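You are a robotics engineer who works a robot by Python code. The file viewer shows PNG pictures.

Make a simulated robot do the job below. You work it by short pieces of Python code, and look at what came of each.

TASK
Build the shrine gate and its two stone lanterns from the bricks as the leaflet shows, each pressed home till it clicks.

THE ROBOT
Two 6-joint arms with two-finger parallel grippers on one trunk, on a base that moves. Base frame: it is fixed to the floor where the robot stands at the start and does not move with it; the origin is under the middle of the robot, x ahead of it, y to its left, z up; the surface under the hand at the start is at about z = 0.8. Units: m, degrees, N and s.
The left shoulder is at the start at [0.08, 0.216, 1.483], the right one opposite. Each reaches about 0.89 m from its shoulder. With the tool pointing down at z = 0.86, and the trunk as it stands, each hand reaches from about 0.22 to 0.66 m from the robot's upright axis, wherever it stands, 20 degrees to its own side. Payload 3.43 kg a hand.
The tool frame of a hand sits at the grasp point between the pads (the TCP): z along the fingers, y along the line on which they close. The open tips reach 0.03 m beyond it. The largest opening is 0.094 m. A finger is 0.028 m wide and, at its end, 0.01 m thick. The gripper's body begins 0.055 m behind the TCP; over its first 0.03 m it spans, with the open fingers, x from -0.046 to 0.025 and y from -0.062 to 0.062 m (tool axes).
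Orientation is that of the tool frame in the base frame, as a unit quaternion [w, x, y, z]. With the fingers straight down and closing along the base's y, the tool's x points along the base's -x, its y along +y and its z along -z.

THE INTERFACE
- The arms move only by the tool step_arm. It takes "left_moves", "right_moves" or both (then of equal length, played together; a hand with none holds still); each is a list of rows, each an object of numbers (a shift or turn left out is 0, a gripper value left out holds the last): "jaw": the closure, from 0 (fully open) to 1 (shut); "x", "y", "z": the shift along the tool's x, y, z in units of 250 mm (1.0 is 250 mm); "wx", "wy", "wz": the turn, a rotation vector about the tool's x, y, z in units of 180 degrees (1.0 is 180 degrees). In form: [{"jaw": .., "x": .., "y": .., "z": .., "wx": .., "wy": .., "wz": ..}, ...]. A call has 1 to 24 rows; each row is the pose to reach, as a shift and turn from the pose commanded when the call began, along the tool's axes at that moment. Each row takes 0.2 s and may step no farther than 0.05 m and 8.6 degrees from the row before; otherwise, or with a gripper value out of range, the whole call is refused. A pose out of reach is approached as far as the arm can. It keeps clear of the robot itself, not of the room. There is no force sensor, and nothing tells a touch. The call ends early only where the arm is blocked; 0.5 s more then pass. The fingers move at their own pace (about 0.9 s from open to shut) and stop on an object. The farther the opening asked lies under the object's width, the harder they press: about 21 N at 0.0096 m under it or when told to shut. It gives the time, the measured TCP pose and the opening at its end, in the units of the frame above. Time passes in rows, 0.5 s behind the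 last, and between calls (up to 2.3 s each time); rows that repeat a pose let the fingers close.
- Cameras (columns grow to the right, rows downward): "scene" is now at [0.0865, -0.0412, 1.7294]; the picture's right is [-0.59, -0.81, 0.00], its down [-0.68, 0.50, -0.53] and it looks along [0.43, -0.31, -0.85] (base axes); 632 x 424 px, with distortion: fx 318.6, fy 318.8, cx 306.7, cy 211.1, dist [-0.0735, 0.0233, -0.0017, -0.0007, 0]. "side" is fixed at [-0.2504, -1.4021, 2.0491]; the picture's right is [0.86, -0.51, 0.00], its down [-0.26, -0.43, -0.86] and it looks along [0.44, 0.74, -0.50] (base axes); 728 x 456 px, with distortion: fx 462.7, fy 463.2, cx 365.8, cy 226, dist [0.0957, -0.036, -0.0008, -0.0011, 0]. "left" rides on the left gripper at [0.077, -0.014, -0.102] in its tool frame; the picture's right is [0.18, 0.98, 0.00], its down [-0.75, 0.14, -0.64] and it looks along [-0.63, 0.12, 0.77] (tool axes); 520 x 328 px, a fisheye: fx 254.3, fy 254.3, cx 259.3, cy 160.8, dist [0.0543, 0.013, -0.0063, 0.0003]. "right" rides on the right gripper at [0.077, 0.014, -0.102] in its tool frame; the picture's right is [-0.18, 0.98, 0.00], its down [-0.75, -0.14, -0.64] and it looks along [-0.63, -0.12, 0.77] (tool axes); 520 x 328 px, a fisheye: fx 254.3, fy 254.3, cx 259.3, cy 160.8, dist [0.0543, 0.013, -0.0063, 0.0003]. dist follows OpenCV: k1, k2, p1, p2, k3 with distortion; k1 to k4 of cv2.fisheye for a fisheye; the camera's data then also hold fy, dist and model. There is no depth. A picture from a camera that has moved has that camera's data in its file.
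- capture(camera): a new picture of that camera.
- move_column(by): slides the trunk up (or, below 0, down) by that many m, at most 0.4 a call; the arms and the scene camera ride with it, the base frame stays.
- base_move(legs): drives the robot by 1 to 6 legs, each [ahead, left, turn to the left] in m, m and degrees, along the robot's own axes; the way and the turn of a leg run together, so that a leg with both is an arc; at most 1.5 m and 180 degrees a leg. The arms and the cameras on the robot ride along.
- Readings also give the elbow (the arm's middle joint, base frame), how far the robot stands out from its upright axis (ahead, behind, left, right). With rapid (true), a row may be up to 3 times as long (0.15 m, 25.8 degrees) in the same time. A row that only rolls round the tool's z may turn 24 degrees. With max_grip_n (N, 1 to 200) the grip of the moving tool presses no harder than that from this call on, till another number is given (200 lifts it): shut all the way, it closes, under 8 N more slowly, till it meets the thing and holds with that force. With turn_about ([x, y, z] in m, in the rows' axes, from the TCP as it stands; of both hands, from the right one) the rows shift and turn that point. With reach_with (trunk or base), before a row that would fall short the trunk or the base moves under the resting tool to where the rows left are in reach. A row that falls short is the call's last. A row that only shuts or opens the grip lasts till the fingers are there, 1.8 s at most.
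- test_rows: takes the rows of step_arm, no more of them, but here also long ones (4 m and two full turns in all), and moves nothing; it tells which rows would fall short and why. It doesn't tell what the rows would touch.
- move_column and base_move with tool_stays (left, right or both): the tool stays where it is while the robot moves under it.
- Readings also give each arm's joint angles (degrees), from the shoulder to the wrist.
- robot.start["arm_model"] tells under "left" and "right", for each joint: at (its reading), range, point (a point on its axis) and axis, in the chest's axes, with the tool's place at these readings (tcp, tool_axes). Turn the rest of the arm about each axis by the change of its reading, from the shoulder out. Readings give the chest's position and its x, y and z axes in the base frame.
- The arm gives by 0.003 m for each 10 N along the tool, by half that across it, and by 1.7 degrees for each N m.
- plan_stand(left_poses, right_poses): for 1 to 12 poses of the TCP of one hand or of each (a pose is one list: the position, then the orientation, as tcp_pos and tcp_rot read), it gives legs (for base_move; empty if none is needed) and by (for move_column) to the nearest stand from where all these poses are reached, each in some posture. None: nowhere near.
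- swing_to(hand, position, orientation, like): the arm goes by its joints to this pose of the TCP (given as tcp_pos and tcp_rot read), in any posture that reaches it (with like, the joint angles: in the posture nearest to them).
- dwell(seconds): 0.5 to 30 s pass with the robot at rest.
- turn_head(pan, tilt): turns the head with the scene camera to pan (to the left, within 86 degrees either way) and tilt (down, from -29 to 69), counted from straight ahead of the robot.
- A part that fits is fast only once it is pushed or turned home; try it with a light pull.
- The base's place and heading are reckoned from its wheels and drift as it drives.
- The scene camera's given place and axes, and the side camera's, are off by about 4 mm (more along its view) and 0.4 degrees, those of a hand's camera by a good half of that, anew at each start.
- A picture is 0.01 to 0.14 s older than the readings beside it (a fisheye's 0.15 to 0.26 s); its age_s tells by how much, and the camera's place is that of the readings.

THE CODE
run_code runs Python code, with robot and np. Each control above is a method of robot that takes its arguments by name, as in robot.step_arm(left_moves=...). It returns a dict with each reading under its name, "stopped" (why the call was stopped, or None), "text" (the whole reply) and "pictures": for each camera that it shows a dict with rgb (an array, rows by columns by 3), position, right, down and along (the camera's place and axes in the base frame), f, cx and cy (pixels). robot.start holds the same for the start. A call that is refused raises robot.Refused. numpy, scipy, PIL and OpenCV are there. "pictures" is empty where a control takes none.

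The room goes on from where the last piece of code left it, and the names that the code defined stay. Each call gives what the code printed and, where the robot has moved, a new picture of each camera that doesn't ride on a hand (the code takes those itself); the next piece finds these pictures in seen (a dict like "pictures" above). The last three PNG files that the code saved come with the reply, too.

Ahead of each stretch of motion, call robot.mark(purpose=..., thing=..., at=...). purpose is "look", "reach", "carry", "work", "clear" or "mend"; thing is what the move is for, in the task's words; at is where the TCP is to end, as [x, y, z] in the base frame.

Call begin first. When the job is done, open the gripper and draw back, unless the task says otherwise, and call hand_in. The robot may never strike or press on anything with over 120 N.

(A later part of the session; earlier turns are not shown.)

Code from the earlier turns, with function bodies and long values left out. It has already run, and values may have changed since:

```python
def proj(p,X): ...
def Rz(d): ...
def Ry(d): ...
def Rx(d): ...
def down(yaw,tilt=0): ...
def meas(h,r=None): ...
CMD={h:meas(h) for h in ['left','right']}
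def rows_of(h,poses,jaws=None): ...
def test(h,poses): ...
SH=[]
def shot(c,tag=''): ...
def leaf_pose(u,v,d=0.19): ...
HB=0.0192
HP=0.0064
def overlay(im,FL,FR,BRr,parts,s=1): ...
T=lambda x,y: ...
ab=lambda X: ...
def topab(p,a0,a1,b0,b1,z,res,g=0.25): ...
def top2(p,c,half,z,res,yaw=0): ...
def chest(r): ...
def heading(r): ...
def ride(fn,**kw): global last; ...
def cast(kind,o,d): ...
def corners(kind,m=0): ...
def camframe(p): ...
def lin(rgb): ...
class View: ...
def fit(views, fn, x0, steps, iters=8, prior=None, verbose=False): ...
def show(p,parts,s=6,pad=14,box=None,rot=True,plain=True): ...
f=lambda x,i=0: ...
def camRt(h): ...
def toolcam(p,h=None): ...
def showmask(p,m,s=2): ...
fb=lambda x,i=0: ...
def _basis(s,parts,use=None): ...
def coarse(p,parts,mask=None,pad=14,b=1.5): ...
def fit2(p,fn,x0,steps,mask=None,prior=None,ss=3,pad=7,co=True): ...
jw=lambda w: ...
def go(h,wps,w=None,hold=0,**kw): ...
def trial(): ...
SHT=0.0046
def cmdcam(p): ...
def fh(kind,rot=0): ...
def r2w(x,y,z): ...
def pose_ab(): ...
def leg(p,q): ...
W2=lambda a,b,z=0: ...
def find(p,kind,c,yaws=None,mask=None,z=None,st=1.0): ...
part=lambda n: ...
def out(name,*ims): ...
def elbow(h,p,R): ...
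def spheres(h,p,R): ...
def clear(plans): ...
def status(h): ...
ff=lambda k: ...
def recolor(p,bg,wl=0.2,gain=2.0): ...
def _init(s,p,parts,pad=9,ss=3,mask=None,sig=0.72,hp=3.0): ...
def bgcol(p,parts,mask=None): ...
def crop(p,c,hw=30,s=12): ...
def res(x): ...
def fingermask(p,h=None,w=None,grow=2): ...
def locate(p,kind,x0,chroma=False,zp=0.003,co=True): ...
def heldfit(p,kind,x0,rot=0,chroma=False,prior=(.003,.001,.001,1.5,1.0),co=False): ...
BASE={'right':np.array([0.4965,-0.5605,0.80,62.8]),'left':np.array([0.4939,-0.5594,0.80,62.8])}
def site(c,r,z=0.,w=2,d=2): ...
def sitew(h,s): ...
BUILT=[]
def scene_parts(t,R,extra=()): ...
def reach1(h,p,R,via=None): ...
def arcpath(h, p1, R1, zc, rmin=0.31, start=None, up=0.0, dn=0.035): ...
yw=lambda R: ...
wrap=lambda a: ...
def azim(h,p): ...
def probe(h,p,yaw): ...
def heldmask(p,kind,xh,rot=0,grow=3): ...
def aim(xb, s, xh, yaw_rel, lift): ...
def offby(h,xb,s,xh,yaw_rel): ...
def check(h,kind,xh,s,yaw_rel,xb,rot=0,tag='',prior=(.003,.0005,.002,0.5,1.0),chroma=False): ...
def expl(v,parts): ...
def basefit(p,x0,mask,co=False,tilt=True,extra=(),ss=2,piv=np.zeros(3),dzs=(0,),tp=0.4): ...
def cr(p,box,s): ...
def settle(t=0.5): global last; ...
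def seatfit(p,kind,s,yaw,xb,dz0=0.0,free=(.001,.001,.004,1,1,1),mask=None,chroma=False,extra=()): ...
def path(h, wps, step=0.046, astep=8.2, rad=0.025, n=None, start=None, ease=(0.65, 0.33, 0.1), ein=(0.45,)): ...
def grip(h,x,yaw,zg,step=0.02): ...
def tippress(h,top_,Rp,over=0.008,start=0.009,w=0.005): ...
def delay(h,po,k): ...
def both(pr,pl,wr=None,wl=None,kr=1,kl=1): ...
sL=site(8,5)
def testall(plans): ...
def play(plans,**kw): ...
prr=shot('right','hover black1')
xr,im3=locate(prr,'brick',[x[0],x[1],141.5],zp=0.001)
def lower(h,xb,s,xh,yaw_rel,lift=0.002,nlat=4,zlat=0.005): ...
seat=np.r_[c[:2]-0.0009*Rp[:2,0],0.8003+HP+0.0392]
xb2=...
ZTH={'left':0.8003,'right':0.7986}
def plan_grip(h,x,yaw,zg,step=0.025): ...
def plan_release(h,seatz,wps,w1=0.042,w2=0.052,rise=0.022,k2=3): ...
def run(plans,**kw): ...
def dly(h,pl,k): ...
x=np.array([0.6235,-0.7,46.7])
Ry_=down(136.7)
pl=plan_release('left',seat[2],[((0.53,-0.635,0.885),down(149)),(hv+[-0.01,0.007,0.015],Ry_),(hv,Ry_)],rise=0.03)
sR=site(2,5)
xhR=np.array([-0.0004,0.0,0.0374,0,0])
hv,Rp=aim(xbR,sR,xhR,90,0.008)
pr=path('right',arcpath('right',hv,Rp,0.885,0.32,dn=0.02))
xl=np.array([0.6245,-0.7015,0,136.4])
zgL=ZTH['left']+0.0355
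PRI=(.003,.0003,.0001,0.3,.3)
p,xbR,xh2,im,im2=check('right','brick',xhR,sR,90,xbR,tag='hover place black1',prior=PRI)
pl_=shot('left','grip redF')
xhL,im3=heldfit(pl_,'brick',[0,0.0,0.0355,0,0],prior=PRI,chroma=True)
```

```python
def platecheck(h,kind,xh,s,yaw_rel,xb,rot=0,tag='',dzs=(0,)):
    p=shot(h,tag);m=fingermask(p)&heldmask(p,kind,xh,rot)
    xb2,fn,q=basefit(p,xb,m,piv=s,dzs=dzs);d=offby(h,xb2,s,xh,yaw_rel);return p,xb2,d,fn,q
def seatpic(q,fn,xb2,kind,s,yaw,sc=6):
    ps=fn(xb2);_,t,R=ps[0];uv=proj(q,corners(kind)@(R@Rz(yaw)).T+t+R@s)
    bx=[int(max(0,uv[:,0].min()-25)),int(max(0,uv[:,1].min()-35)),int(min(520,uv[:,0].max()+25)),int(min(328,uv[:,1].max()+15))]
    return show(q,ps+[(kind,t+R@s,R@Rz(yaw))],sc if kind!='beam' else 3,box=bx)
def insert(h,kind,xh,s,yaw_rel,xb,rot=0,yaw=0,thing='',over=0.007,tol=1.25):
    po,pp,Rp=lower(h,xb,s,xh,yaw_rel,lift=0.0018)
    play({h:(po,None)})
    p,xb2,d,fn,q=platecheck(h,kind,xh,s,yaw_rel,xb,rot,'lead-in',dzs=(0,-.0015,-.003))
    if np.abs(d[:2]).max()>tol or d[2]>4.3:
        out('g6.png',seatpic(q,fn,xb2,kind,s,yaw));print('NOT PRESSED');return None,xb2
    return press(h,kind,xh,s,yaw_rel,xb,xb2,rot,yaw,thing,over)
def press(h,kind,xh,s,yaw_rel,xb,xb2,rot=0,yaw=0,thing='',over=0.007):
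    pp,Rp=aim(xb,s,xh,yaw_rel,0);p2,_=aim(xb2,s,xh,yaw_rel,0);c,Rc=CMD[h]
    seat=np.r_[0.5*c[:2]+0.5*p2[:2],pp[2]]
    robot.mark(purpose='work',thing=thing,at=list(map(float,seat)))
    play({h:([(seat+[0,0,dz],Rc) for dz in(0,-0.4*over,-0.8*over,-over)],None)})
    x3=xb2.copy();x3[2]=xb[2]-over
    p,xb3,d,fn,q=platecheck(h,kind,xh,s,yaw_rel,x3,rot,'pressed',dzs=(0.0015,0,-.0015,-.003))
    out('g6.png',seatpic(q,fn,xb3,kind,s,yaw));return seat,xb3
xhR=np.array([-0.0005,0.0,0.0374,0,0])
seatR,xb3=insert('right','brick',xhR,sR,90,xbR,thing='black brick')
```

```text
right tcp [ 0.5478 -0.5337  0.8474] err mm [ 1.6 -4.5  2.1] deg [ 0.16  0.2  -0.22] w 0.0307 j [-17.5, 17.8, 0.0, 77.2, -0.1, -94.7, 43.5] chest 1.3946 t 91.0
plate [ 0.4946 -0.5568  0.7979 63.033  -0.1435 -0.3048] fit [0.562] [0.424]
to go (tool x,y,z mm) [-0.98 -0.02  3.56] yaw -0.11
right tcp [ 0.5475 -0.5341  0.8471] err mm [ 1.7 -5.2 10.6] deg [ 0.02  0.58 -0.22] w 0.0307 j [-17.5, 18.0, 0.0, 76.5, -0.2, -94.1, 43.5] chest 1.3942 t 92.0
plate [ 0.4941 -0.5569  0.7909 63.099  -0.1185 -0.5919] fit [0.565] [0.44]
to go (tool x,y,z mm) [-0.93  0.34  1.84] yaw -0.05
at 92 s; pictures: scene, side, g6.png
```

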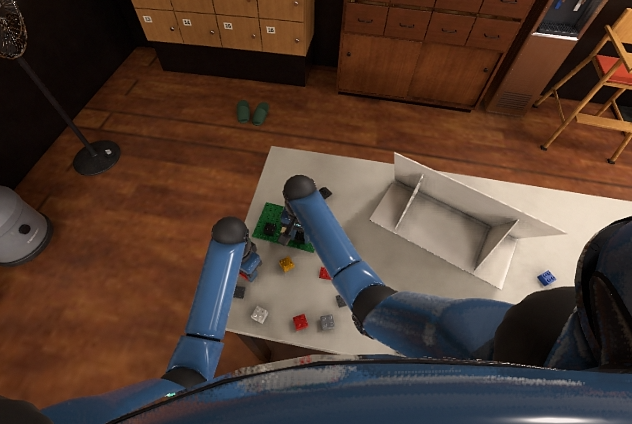

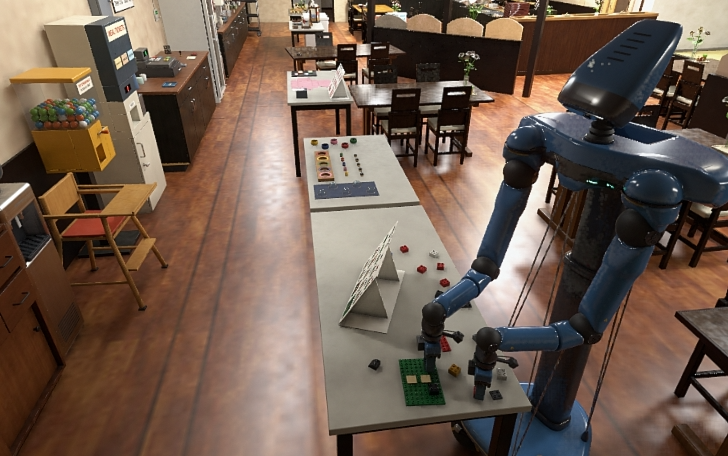

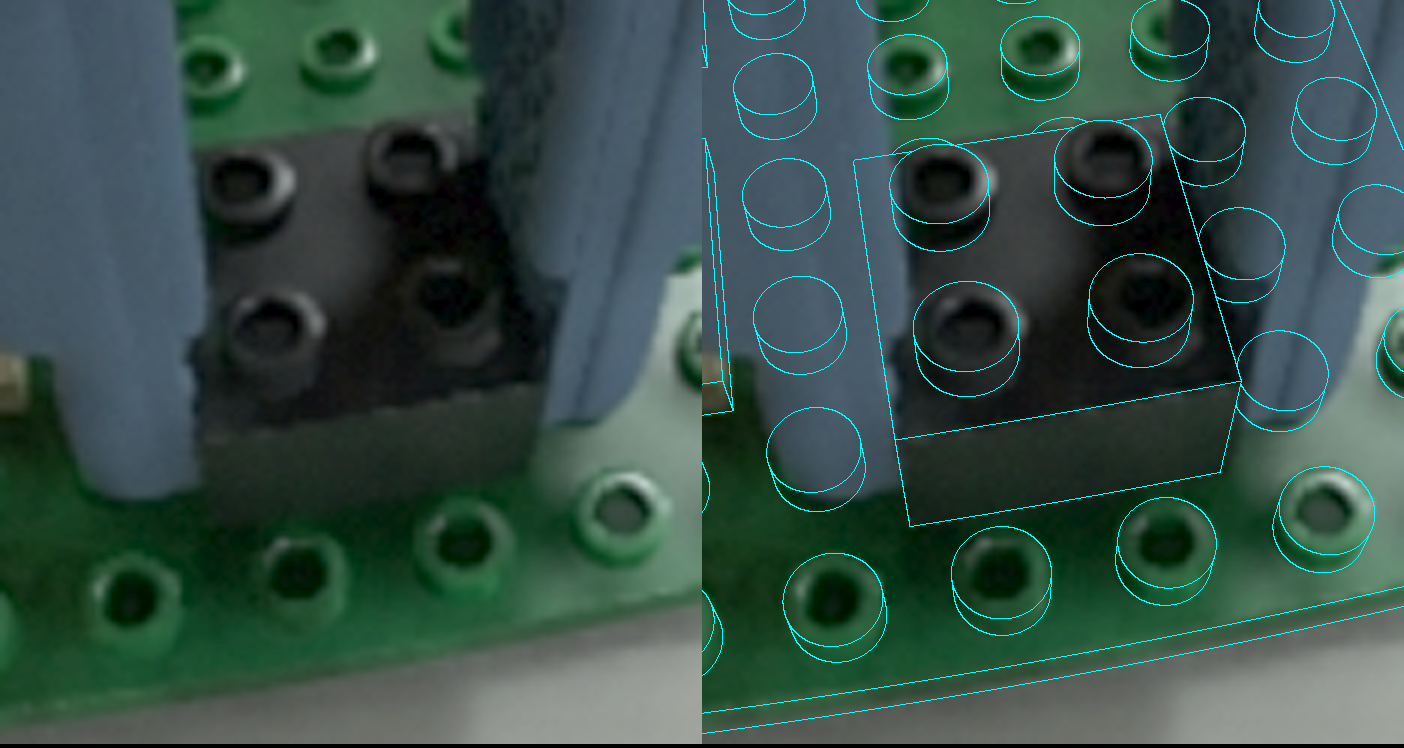

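```python
settle();status('right')
p,xb4,d,fn,q=platecheck('right','brick',xhR,sR,90,xb3,0,'pressed2')
x_,im=heldfit(p,'brick',xhR,prior=(.003,.001,.003,1,2))
pgb=[s for s in SH if s['tag']=='grip black1'][-1]
x_,im2=heldfit(pgb,'brick',xhR,prior=(.003,.001,.003,1,2))
ZT=0.7986;locate(prr,'brick',xr,zp=0.01)
out('g6.png',im,im2)
```

```text
right tcp [ 0.5475 -0.5341  0.8471] err mm [ 1.7 -5.2 10.6] deg [ 0.02  0.58 -0.22] w 0.0307 j [-17.5, 18.0, 0.0, 76.6, -0.2, -94.2, 43.5] chest 1.394 t 92.5
plate [ 0.4941 -0.5569  0.7909 63.0794 -0.0844 -0.6054] fit [0.568] [0.443]
to go (tool x,y,z mm) [-0.93  0.33  1.85] yaw -0.07
held mm [-0.028  -0.102  36.4928] deg [0.5364 0.4032] fit [0.114]
held mm [ 0.0264  0.0045 36.5036] deg [0.2744 0.0413] fit [0.456]
located [  0.8177  -0.1083   0.7985 141.1028] fit [0.66] coarse [  0.8178  -0.1085   0.799  140.9187]
at 93 s; pictures: scene, side, g6.png
```

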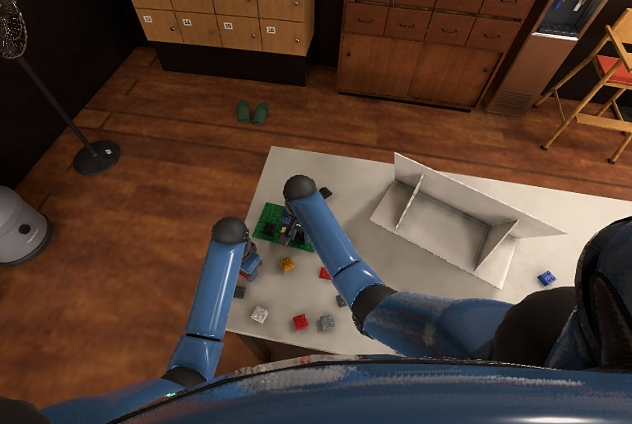

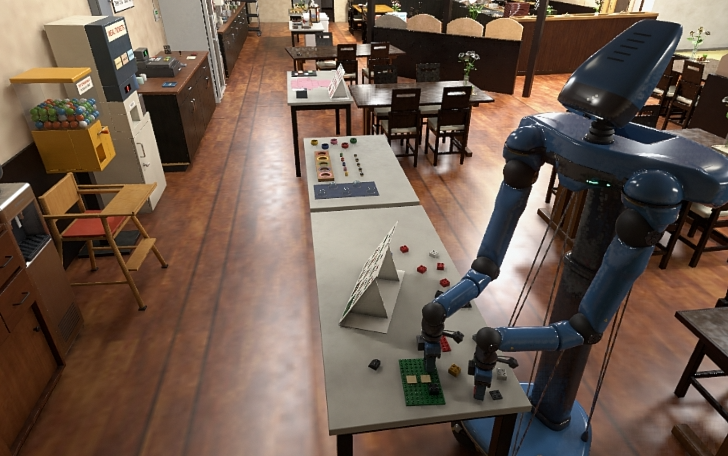

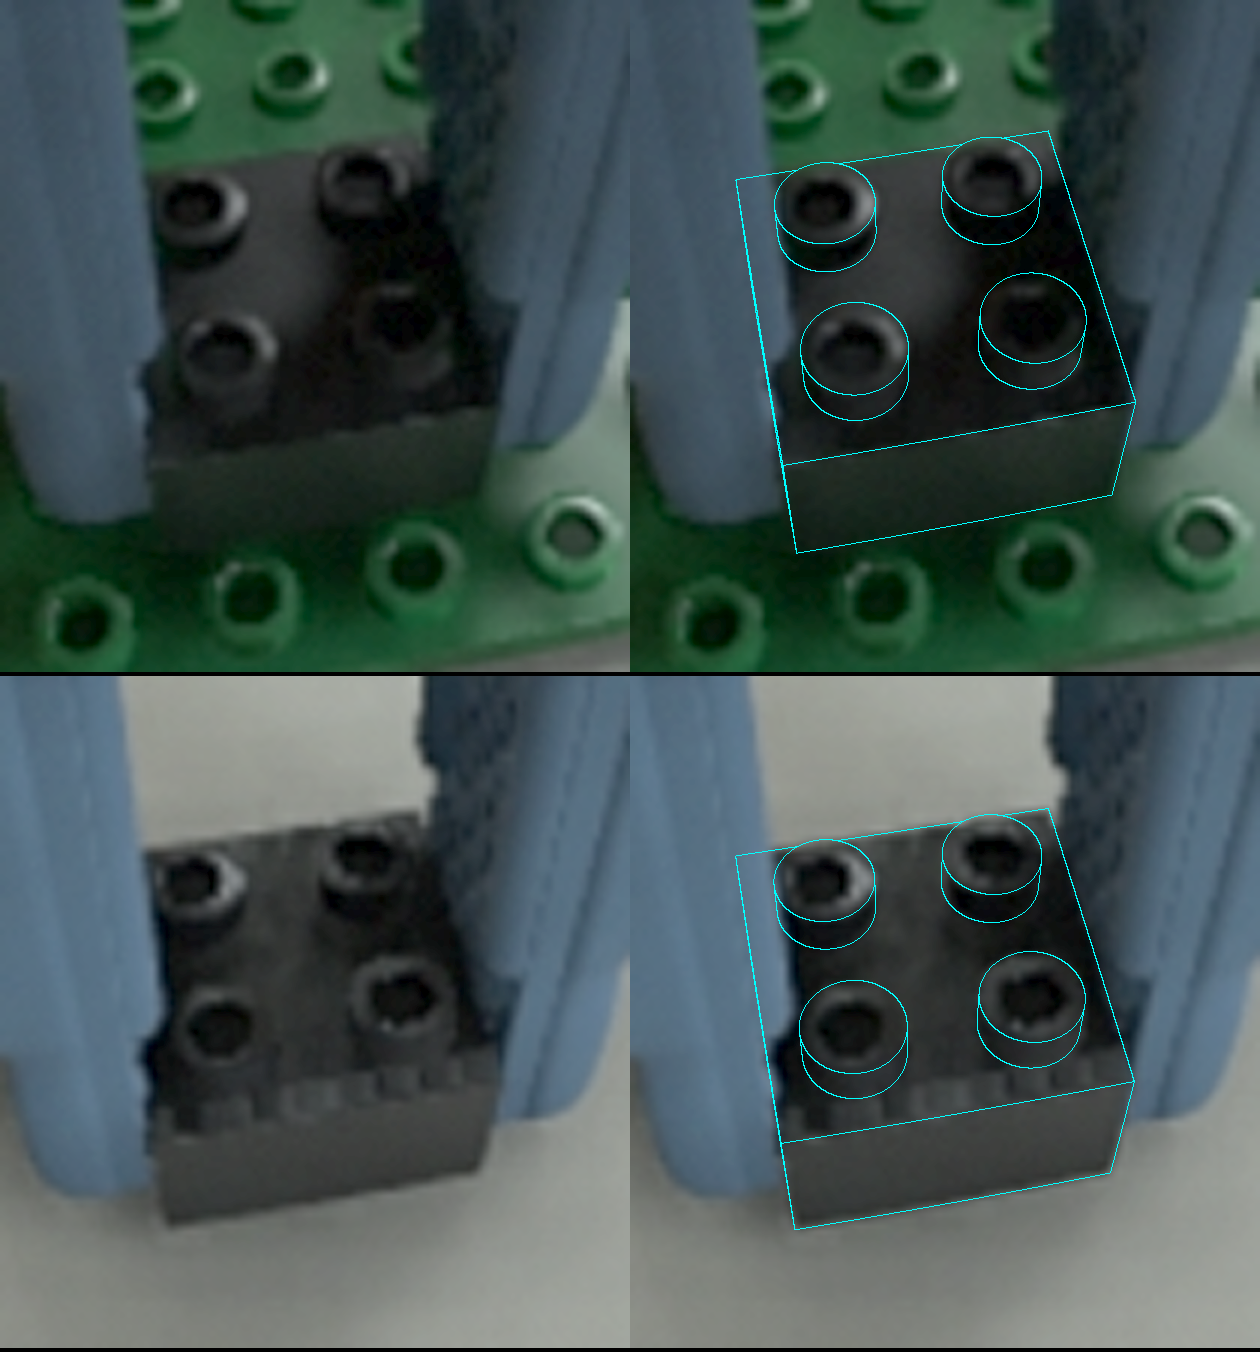

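```python
xhR=np.array([0.0,0.0,0.0365,0,0])
def nudge(h,xb,zb,s,xh,yaw_rel,lift=0.0032,gain=1.0,up=0.0042):
    x3=xb.copy();x3[2]=zb;pp,Rp=aim(x3,s,xh,yaw_rel,0);c,Rc=CMD[h];d=np.r_[(pp-c)[:2]*gain,0];c=np.r_[c[:2],pp[2]]
    print('nudge mm',d*1000)
    po=[(c+d*t+[0,0,z],Rc) for t,z in[(0.0,up),(0.25,up),(0.6,up),(0.9,(up+lift)/2),(1,lift)]]
    play({h:(po,None)})
robot.mark(purpose='mend',thing='black brick',at=list(map(float,seatR)))
nudge('right',xb4,0.7992,sR,xhR,90,lift=0.0025);settle()
p,xb2,d,fn,q=platecheck('right','brick',xhR,sR,90,np.r_[xb4[:2],0.7985,xb4[3:]],0,'lead-in',dzs=(0.001,0,-.0015))
```

```text
nudge mm [-1.4222  0.3488  0.    ]
right tcp [ 0.546  -0.5327  0.8476] err mm [ 1.7 -4.1  3. ] deg [ 0.14  0.08 -0.22] w 0.0307 j [-17.4, 18.1, 0.0, 76.8, -0.1, -94.7, 43.3] chest 1.3934 t 93.8
plate [ 0.4947 -0.5567  0.798  63.1722 -0.0932 -0.2898] fit [0.557] [0.446]
to go (tool x,y,z mm) [ 0.35 -0.54  3.68] yaw 0.03
at 94 s; pictures: scene, side
```

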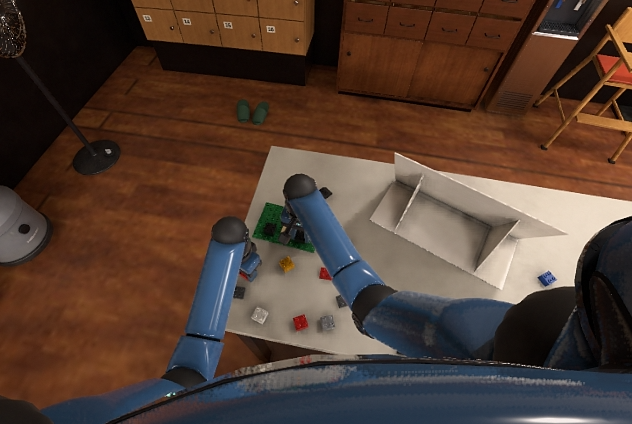

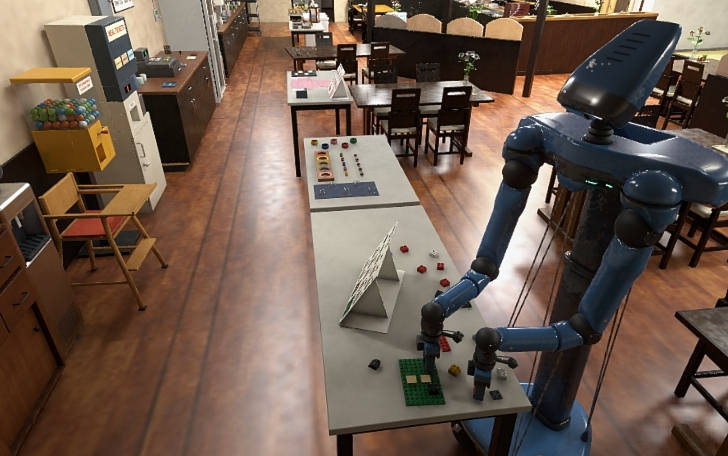

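```python
xb=xb2.copy();xb[2]=0.7992
seatR,xb3=press('right','brick',xhR,sR,90,xb,xb2,thing='black brick')
```

```text
right tcp [ 0.5446 -0.5326  0.8462] err mm [-0.  -4.2 11.1] deg [-0.09  0.61 -0.22] w 0.0307 j [-17.4, 18.2, 0.0, 76.2, -0.2, -93.9, 43.3] chest 1.3948 t 95.3
plate [ 0.4945 -0.5564  0.7894 63.1723 -0.1571 -0.6315] fit [0.562] [0.452]
to go (tool x,y,z mm) [-0.1  -0.39  2.78] yaw 0.03
at 95 s; pictures: scene, side, g6.png
```

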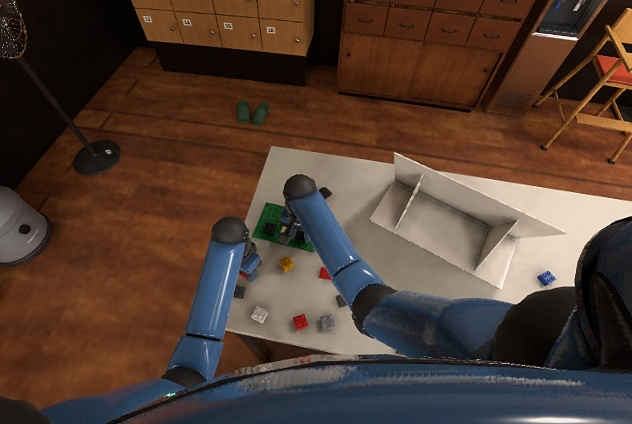

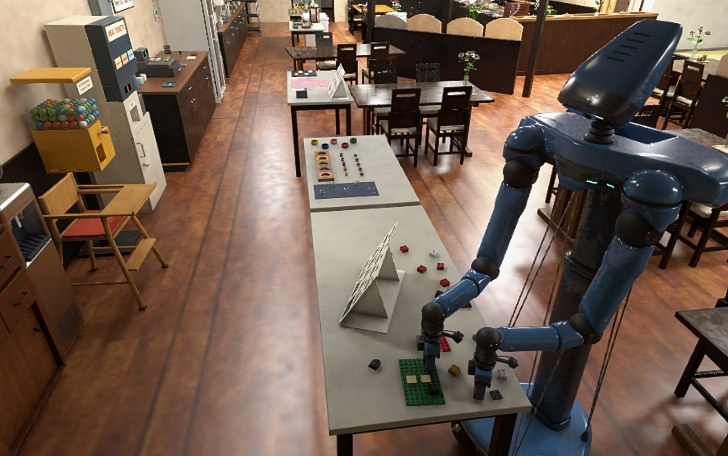

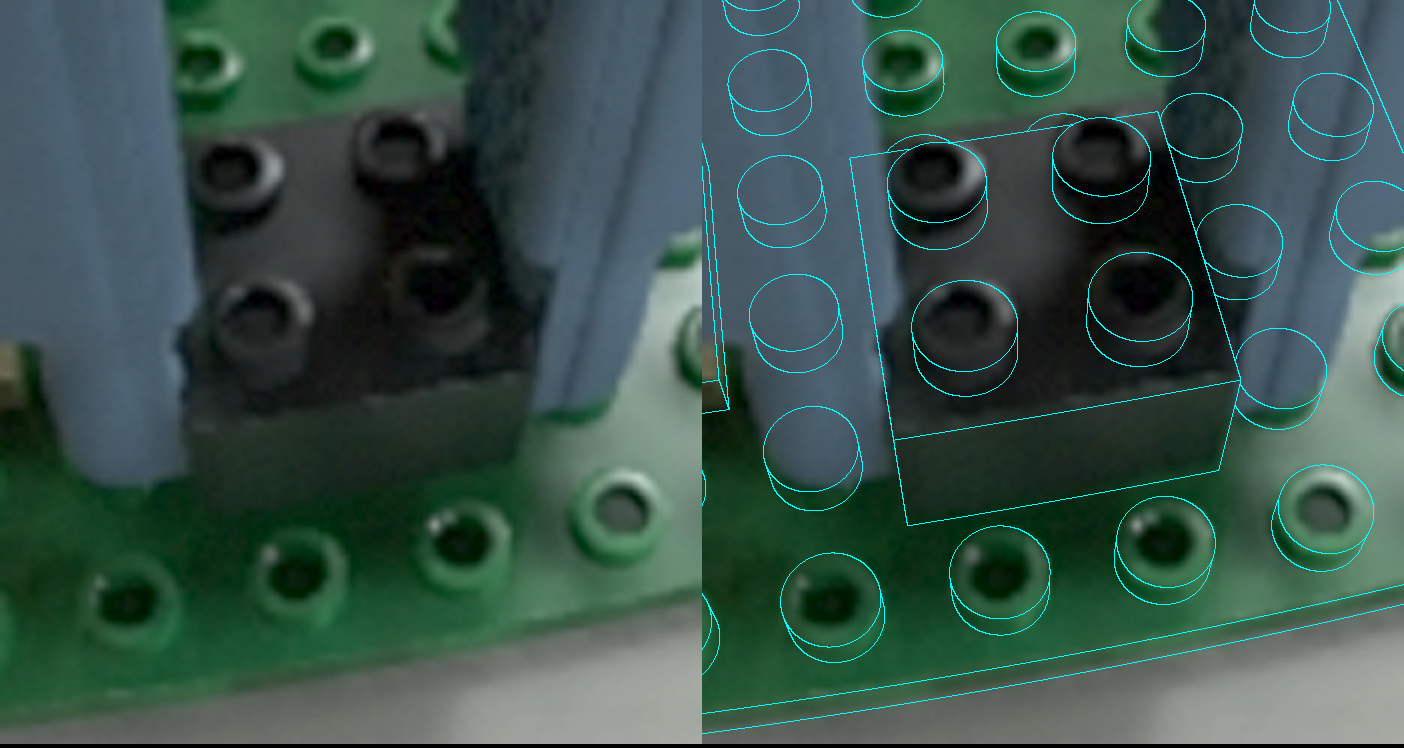

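```python
robot.mark(purpose='mend',thing='black brick',at=list(map(float,seatR+[0,0,0.017])))
c,Rc=CMD['right'];c=np.r_[c[:2],seatR[2]+0.0035]
play({'right':([(c,Rc),(c,Rc)],[None,jw(0.042)])})
pa=shot('right','released black1')
top_=np.r_[seatR[:2],0.7992+HP+HB+SHT+0.03]
play({'right':([(c+[0,0,0.01],Rc),(top_+[0,0,0.007],Rc),(top_+[0,0,0.009],Rc)],None)})
pb=shot('right','above black1')
x,xb5,im=seatfit(pa,'brick',sR,0,np.r_[xb2[:2],0.7992,xb2[3:]],0.003)
x,xb5,im2=seatfit(pb,'brick',sR,0,np.r_[xb2[:2],0.7992,xb2[3:]],0.003)
out('g6.png',im,im2)
```

```text
right tcp [ 0.5463 -0.5316  0.8472] err mm [ 1.7 -3.2  1.6] deg [-0.06  0.25 -0.22] w 0.0413 j [-17.3, 18.0, 0.0, 77.0, 0.0, -94.8, 43.2] chest 1.395 t 96.2
right tcp [ 0.5463 -0.5339  0.8716] err mm [ 1.7 -5.5  3.2] deg [-0.08  0.14 -0.22] w 0.0413 j [-17.4, 18.1, 0.0, 81.0, 0.0, -99.0, 43.4] chest 1.3962 t 97.1
plate [ 0.4946 -0.5567  0.7991 63.1502  0.0402 -0.2041] fit [0.606] [0.464]
seat mm [-0.0898  1.0122  2.5486] deg [ 0.4718 -0.0941  0.6499] fit [0.258]
plate [ 0.4951 -0.5554  0.7994 63.1736 -0.0353 -0.2903] fit [0.683] [0.518]
seat mm [-0.1758  0.6019  3.356 ] deg [0.3    0.4811 0.5504] fit [0.278]
at 97 s; pictures: scene, side, g6.png
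```

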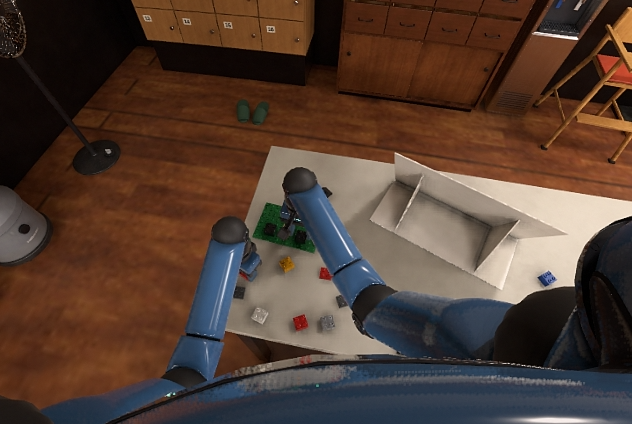

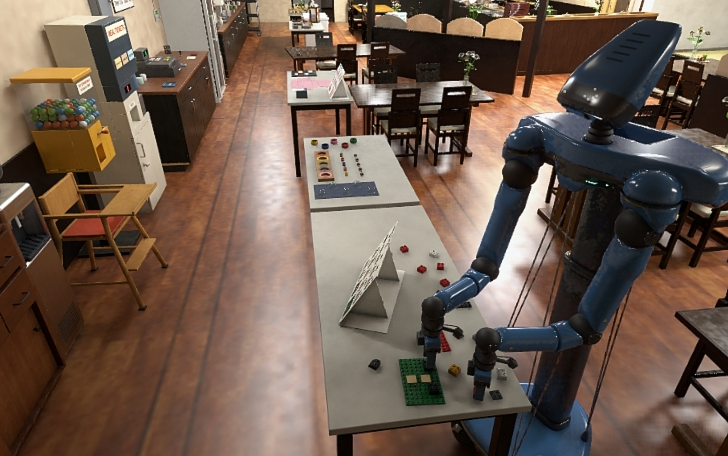

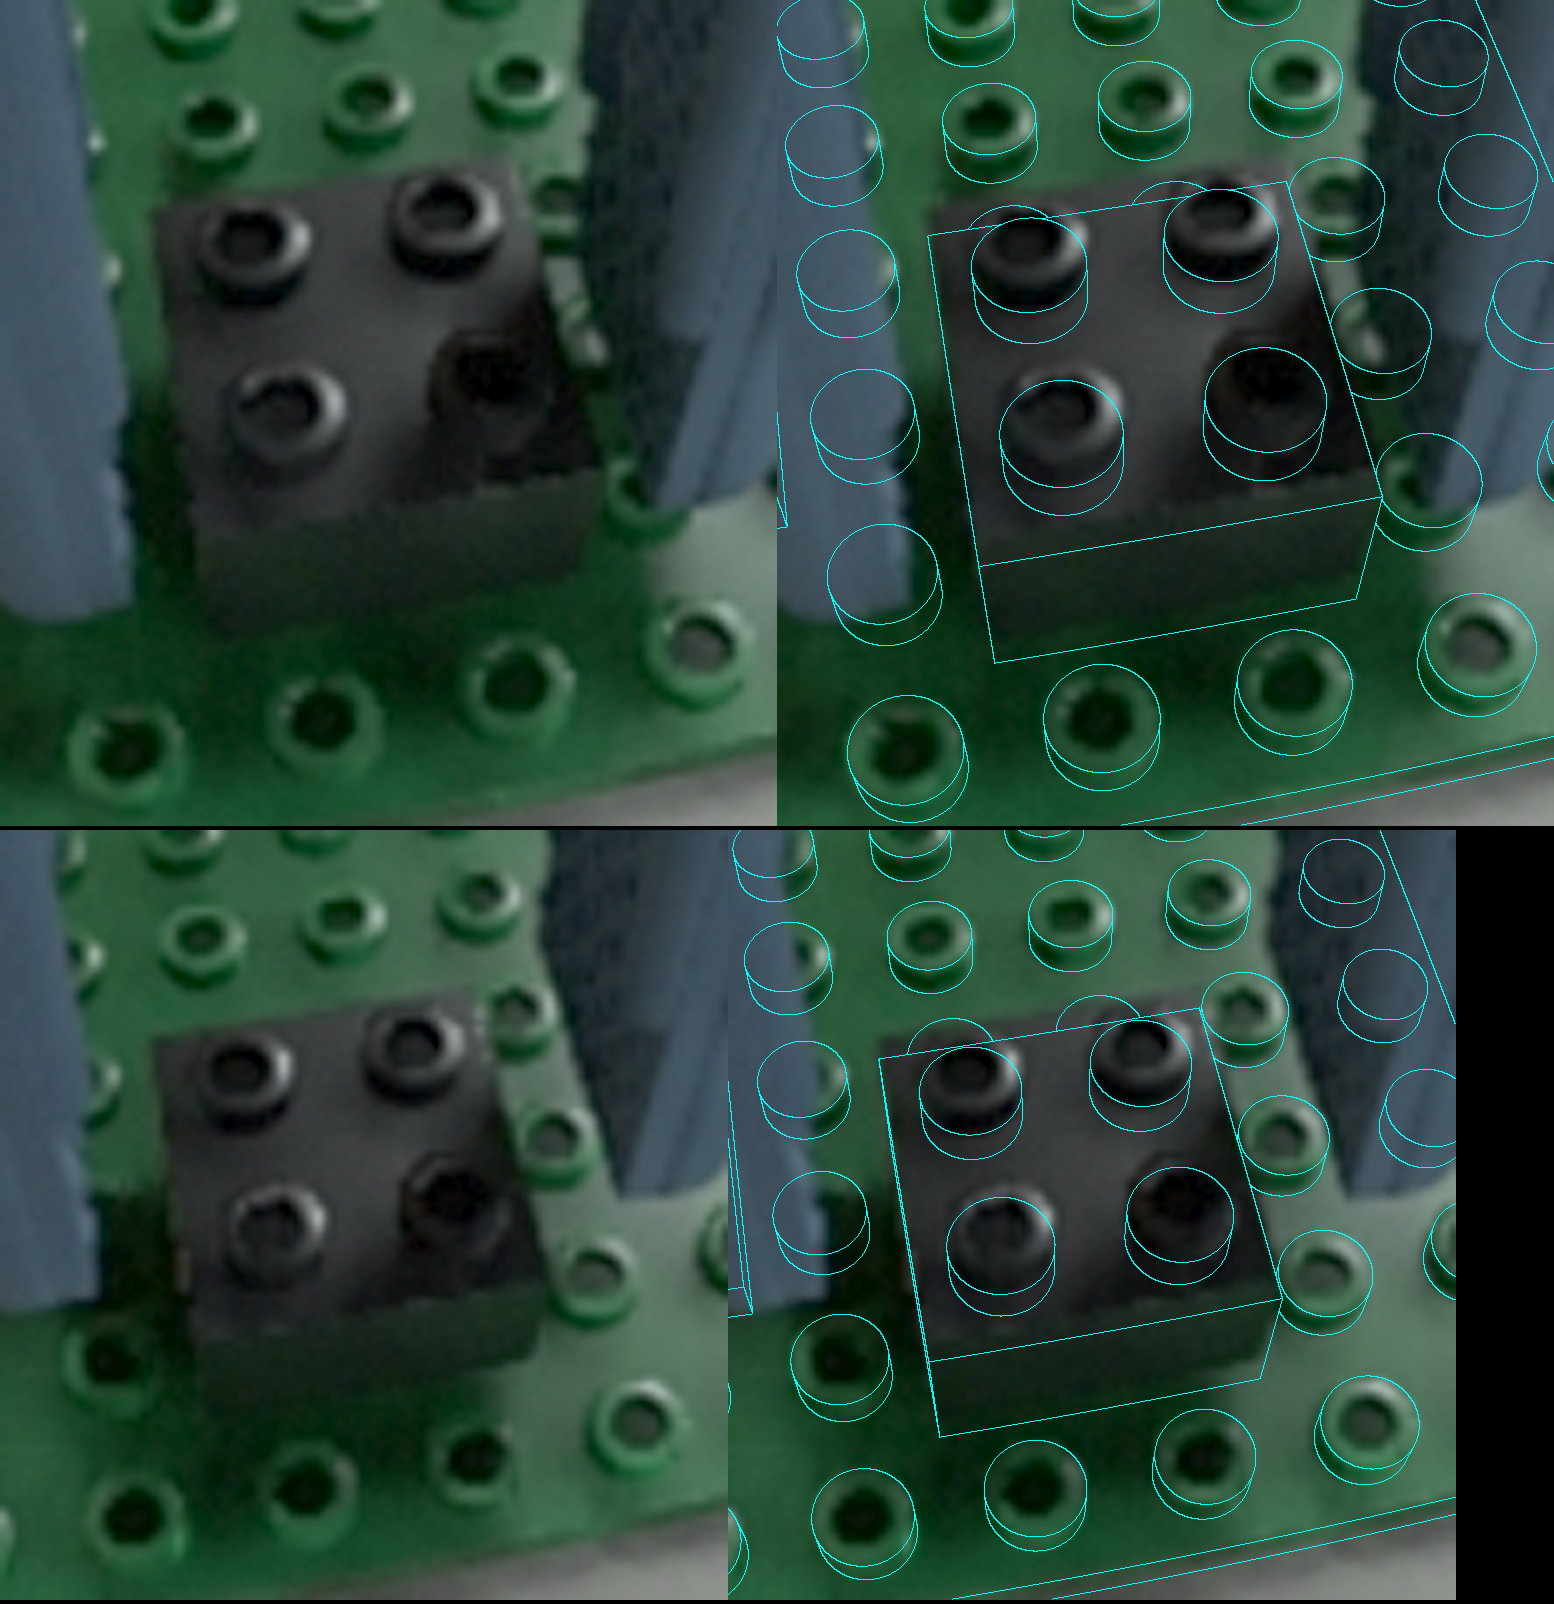

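```python
top_[:2]=(np.array(xb5[:3])+Rz(xb5[3])@sR)[:2]
robot.mark(purpose='work',thing='black brick',at=list(map(float,top_)))
def tipcheck(h,xb,s,hgt,over):
    p=shot(h,'tip');m=fingermask(p)&heldmask(p,'brick',[0,0,0.03+hgt,0,0],grow=9)
    x3=xb.copy();x3[2]-=over
    xb2,fn,q=basefit(p,x3,m,piv=s,dzs=(0.0015,0,-.0015,-.003,-.0045))
    g=(CMD[h][0][2]-0.03-xb2[2]-s[2]-hgt)*1000;print('tips above the seated top, mm',round(g,2),'deflection',round((xb[2]-xb2[2])*1000,1));return g,q,fn,xb2
xb=xb5.copy();xb[2]=0.7992
tippress('right',top_,Rc,over=0.006)
g,q,fn,xb2=tipcheck('right',xb,sR,HB+SHT,0.006)
out('g6.png',seatpic(q,fn,xb2,'brick',sR,0))
```

```text
right tcp [ 0.546  -0.5328  0.8592] err mm [ 0.6 -5.8  5.8] deg [-0.14  0.39 -0.11] w 0.0053 j [-17.2, 18.1, 0.0, 79.1, 0.1, -96.8, 43.1] chest 1.3942 t 98.6
plate [ 0.4962 -0.5553  0.7941 63.1817  0.216  -0.4963] fit [0.712] [0.571]
tips above the seated top, mm -0.94 deflection 5.1
at 99 s; pictures: scene, side, g6.png
```

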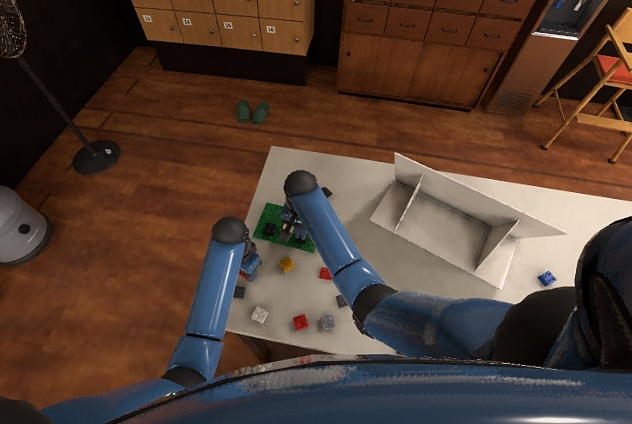

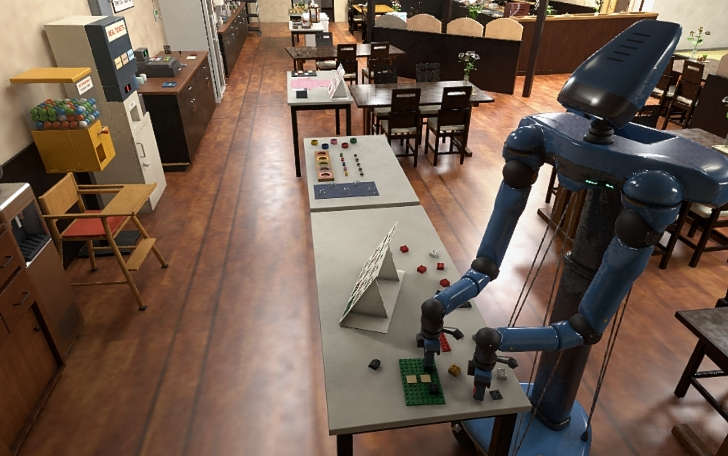

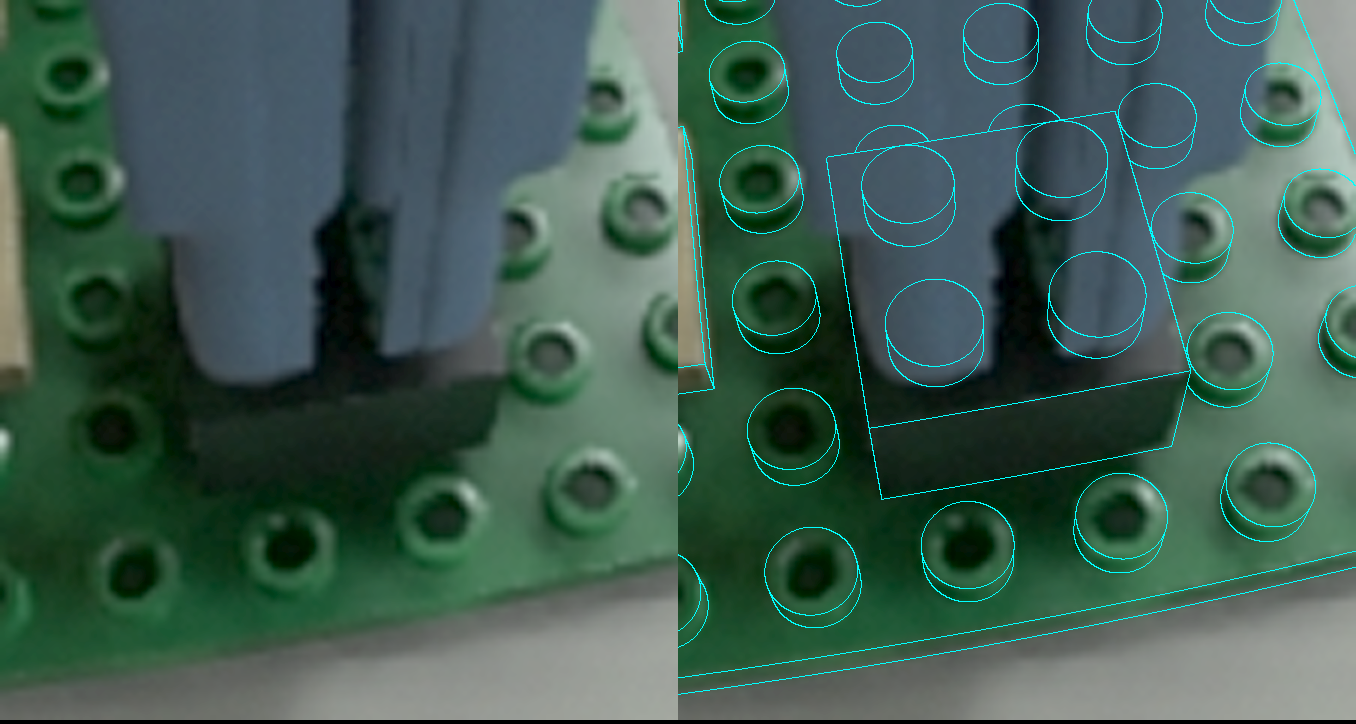

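```python
BUILT.append(('brick',sR,0));BASE['right']=np.array([0.4948,-0.5565,0.7992,63.15])
def ztab(h,p): return 0.8003 if h=='left' else 0.7986+0.0022*(p[1]+0.58)+0.001*(p[0]-0.48)
x=np.array([0.8803,-0.0485,17.6]);hvr=np.array([x[0],x[1],ztab('right',x)+0.066])
pr=path('right',arcpath('right',hvr,down(107.6),0.892,0.32,dn=0.012))
xhL=np.array([-0.0009,-0.00015,0.0356,0,0]);sL=site(8,5,HB);xbL=np.r_[BASE['left'],0,0]
hvl,Rl=aim(xbL,sL,xhL,90,0.008)
pl=path('left',arcpath('left',hvl,Rl,0.895,0.3,dn=0.014))
robot.mark(purpose='carry',thing='red brick',at=list(map(float,hvl-[0,0,0.008])))
run({'right':(pr,[None,jw(0.052)]+[None]*(len(pr)-2)),'left':dly('left',(pl,None),3)});settle()
p,xbL,xh2,im,im2=check('left','brick',xhL,sL,90,xbL,tag='hover place redF',prior=PRI)
offby('left',xbL,sL,xhL,90)
heldfit(p,'brick',xhL,prior=(.003,.001,.003,1,1))
ZT=ztab('right',x);prr=shot('right','hover redC');xr,im3=locate(prr,'brick',[x[0],x[1],107.6],True,zp=0.003)
out('g5.png',im,im2,im3)
```

```text
{'right': 16, 'left': 10} {'leaf': 0.066, 'arms': 0.047}
right tcp [ 0.8834 -0.0523  0.868 ] err mm [ 3.1 -3.8  1.8] deg [-0.07 -0.09 -0.03] w 0.0523 j [71.3, 1.9, 0.0, 101.6, 0.1, -103.6, 0.1] chest 1.3947 t 102.1
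left tcp [ 0.5017 -0.6179  0.8692] err mm [-0.9  0.7 -0.3] deg [-0.14 -0.08 -0.19] w 0.0304 j [-22.9, 29.7, 0.0, 62.6, -0.1, -92.5, -3.3] chest 1.3947 t 102.1
plate [ 0.4971 -0.5606  0.8012 63.1686  0.0994  0.008 ] fit [0.638] [0.475]
held mm [-0.8424 -0.1438 35.6565] deg [-0.0451  0.3887] fit [0.52]
to go (tool x,y,z mm) [ 1.8  -1.13  7.04] yaw 0.31
to go (tool x,y,z mm) [ 1.85 -1.13  7.1 ] yaw 0.27
held mm [-1.2302 -0.0805 36.5728] deg [-0.0603  0.6602] fit [0.528]
located [  0.8784  -0.0463   0.7988 107.9118] fit [0.811] coarse [  0.8783  -0.0462   0.799  107.9233]
at 103 s; pictures: scene, side, g5.png
```

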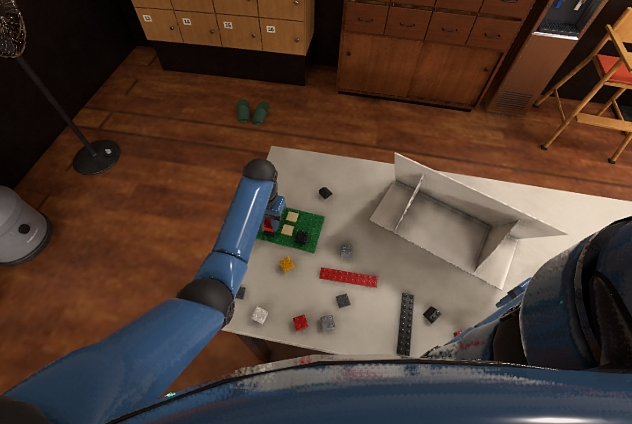

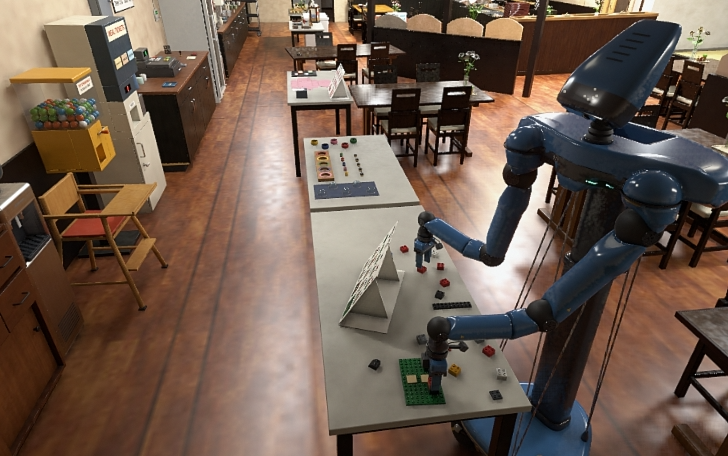

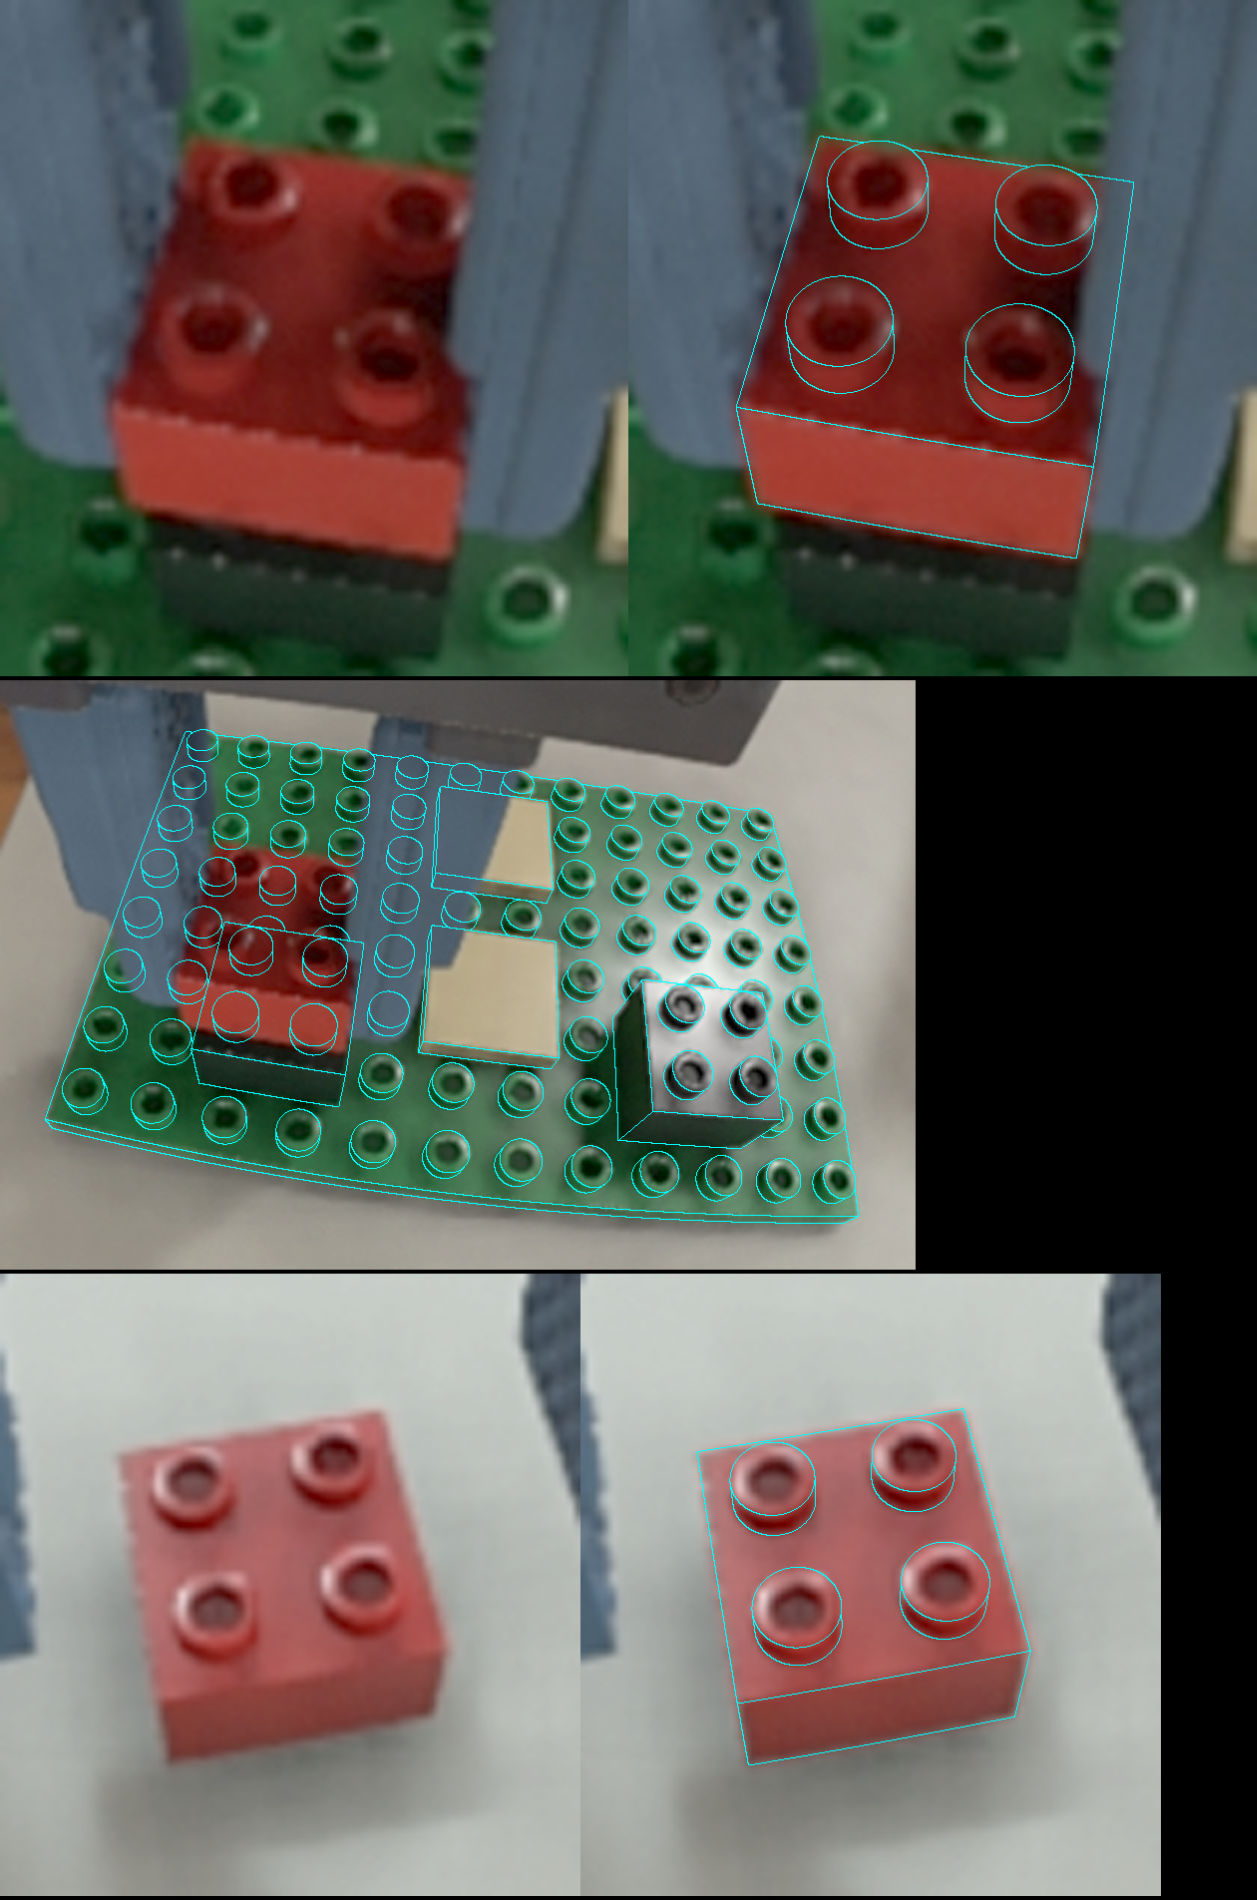

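```python
def touch(h,kind,xh,s,yaw_rel,xb,rot=0,lift=0.0033):
    po,pp,Rp=lower(h,xb,s,xh,yaw_rel,lift=lift,zlat=0.0055)
    play({h:(po,None)})
    return platecheck(h,kind,xh,s,yaw_rel,xb,rot,'touch',dzs=(0,-.0015))
p,xb2,d,fn,q=touch('left','brick',xhL,sL,90,xbL)
```

```text
left tcp [ 0.5043 -0.6181  0.8663] err mm [-0.4  0.3  0.6] deg [-0.11  0.03  0.12] w 0.0304 j [-22.9, 29.3, 0.0, 62.7, -0.1, -92.1, -2.8] chest 1.3956 t 104.6
plate [ 0.4967 -0.56    0.8003 62.9274  0.1196 -0.1107] fit [0.657] [0.508]
to go (tool x,y,z mm) [-0.79 -0.23  4.25] yaw -0.24
at 105 s; pictures: scene, side
```

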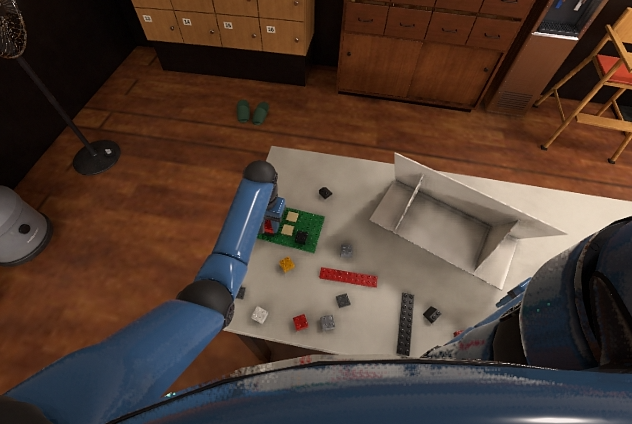

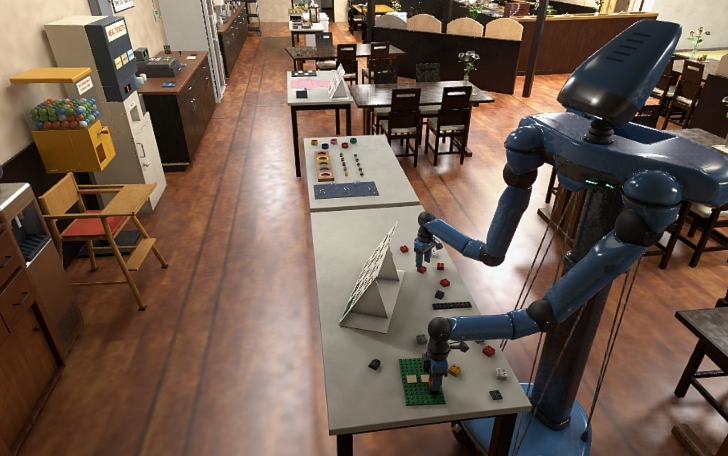

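```python
def press(h,kind,xh,s,yaw_rel,xb,xb2,rot=0,yaw=0,thing='',over=0.008,gain=1.0):
    pp,Rp=aim(xb,s,xh,yaw_rel,0);p2,_=aim(xb2,s,xh,yaw_rel,0);c,Rc=CMD[h]
    d=np.r_[(p2-c)[:2]*gain,0];seat=np.r_[(c+d)[:2],pp[2]]
    robot.mark(purpose='work',thing=thing,at=list(map(float,seat)))
    k=int(np.ceil(np.linalg.norm(d)/0.0004)) if np.linalg.norm(d)>0.0003 else 0;k=min(k,4)
    z0=max(c[2],seat[2]+0.0037)
    po=[(np.r_[(c+d*(i+1)/k)[:2],z0],Rc) for i in range(k)]
    po+=[(seat+[0,0,dz],Rc) for dz in(0.002,-0.001,-0.55*over,-0.87*over,-over)]
    play({h:(po,None)})
    x3=xb2.copy();x3[2]=xb[2]-over
    p,xb3,d,fn,q=platecheck(h,kind,xh,s,yaw_rel,x3,rot,'pressed',dzs=(0.0015,0,-.0015,-.003,-.0045))
    out('g6.png',seatpic(q,fn,xb3,kind,s,yaw));return seat,xb3,d,p
seatL,xb3,d,p=press('left','brick',xhL,sL,90,xbL,xb2,thing='red brick')
heldfit(p,'brick',xhL,prior=(.003,.001,.003,1,1));
```

```text
left tcp [ 0.5036 -0.6181  0.8618] err mm [-0.5 -0.3  7.4] deg [-0.14 -0.08  0.12] w 0.0304 j [-23.0, 29.9, 0.0, 60.9, -0.1, -90.9, -2.8] chest 1.3948 t 106.3
plate [ 0.4969 -0.5601  0.7929 63.0987  0.2274 -0.267 ] fit [0.668] [0.509]
to go (tool x,y,z mm) [ 0.36 -0.07  0.32] yaw -0.07
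held mm [-0.9437 -0.1287 36.1422] deg [0.0344 0.6761] fit [0.533]
at 106 s; pictures: scene, side, g6.png
```

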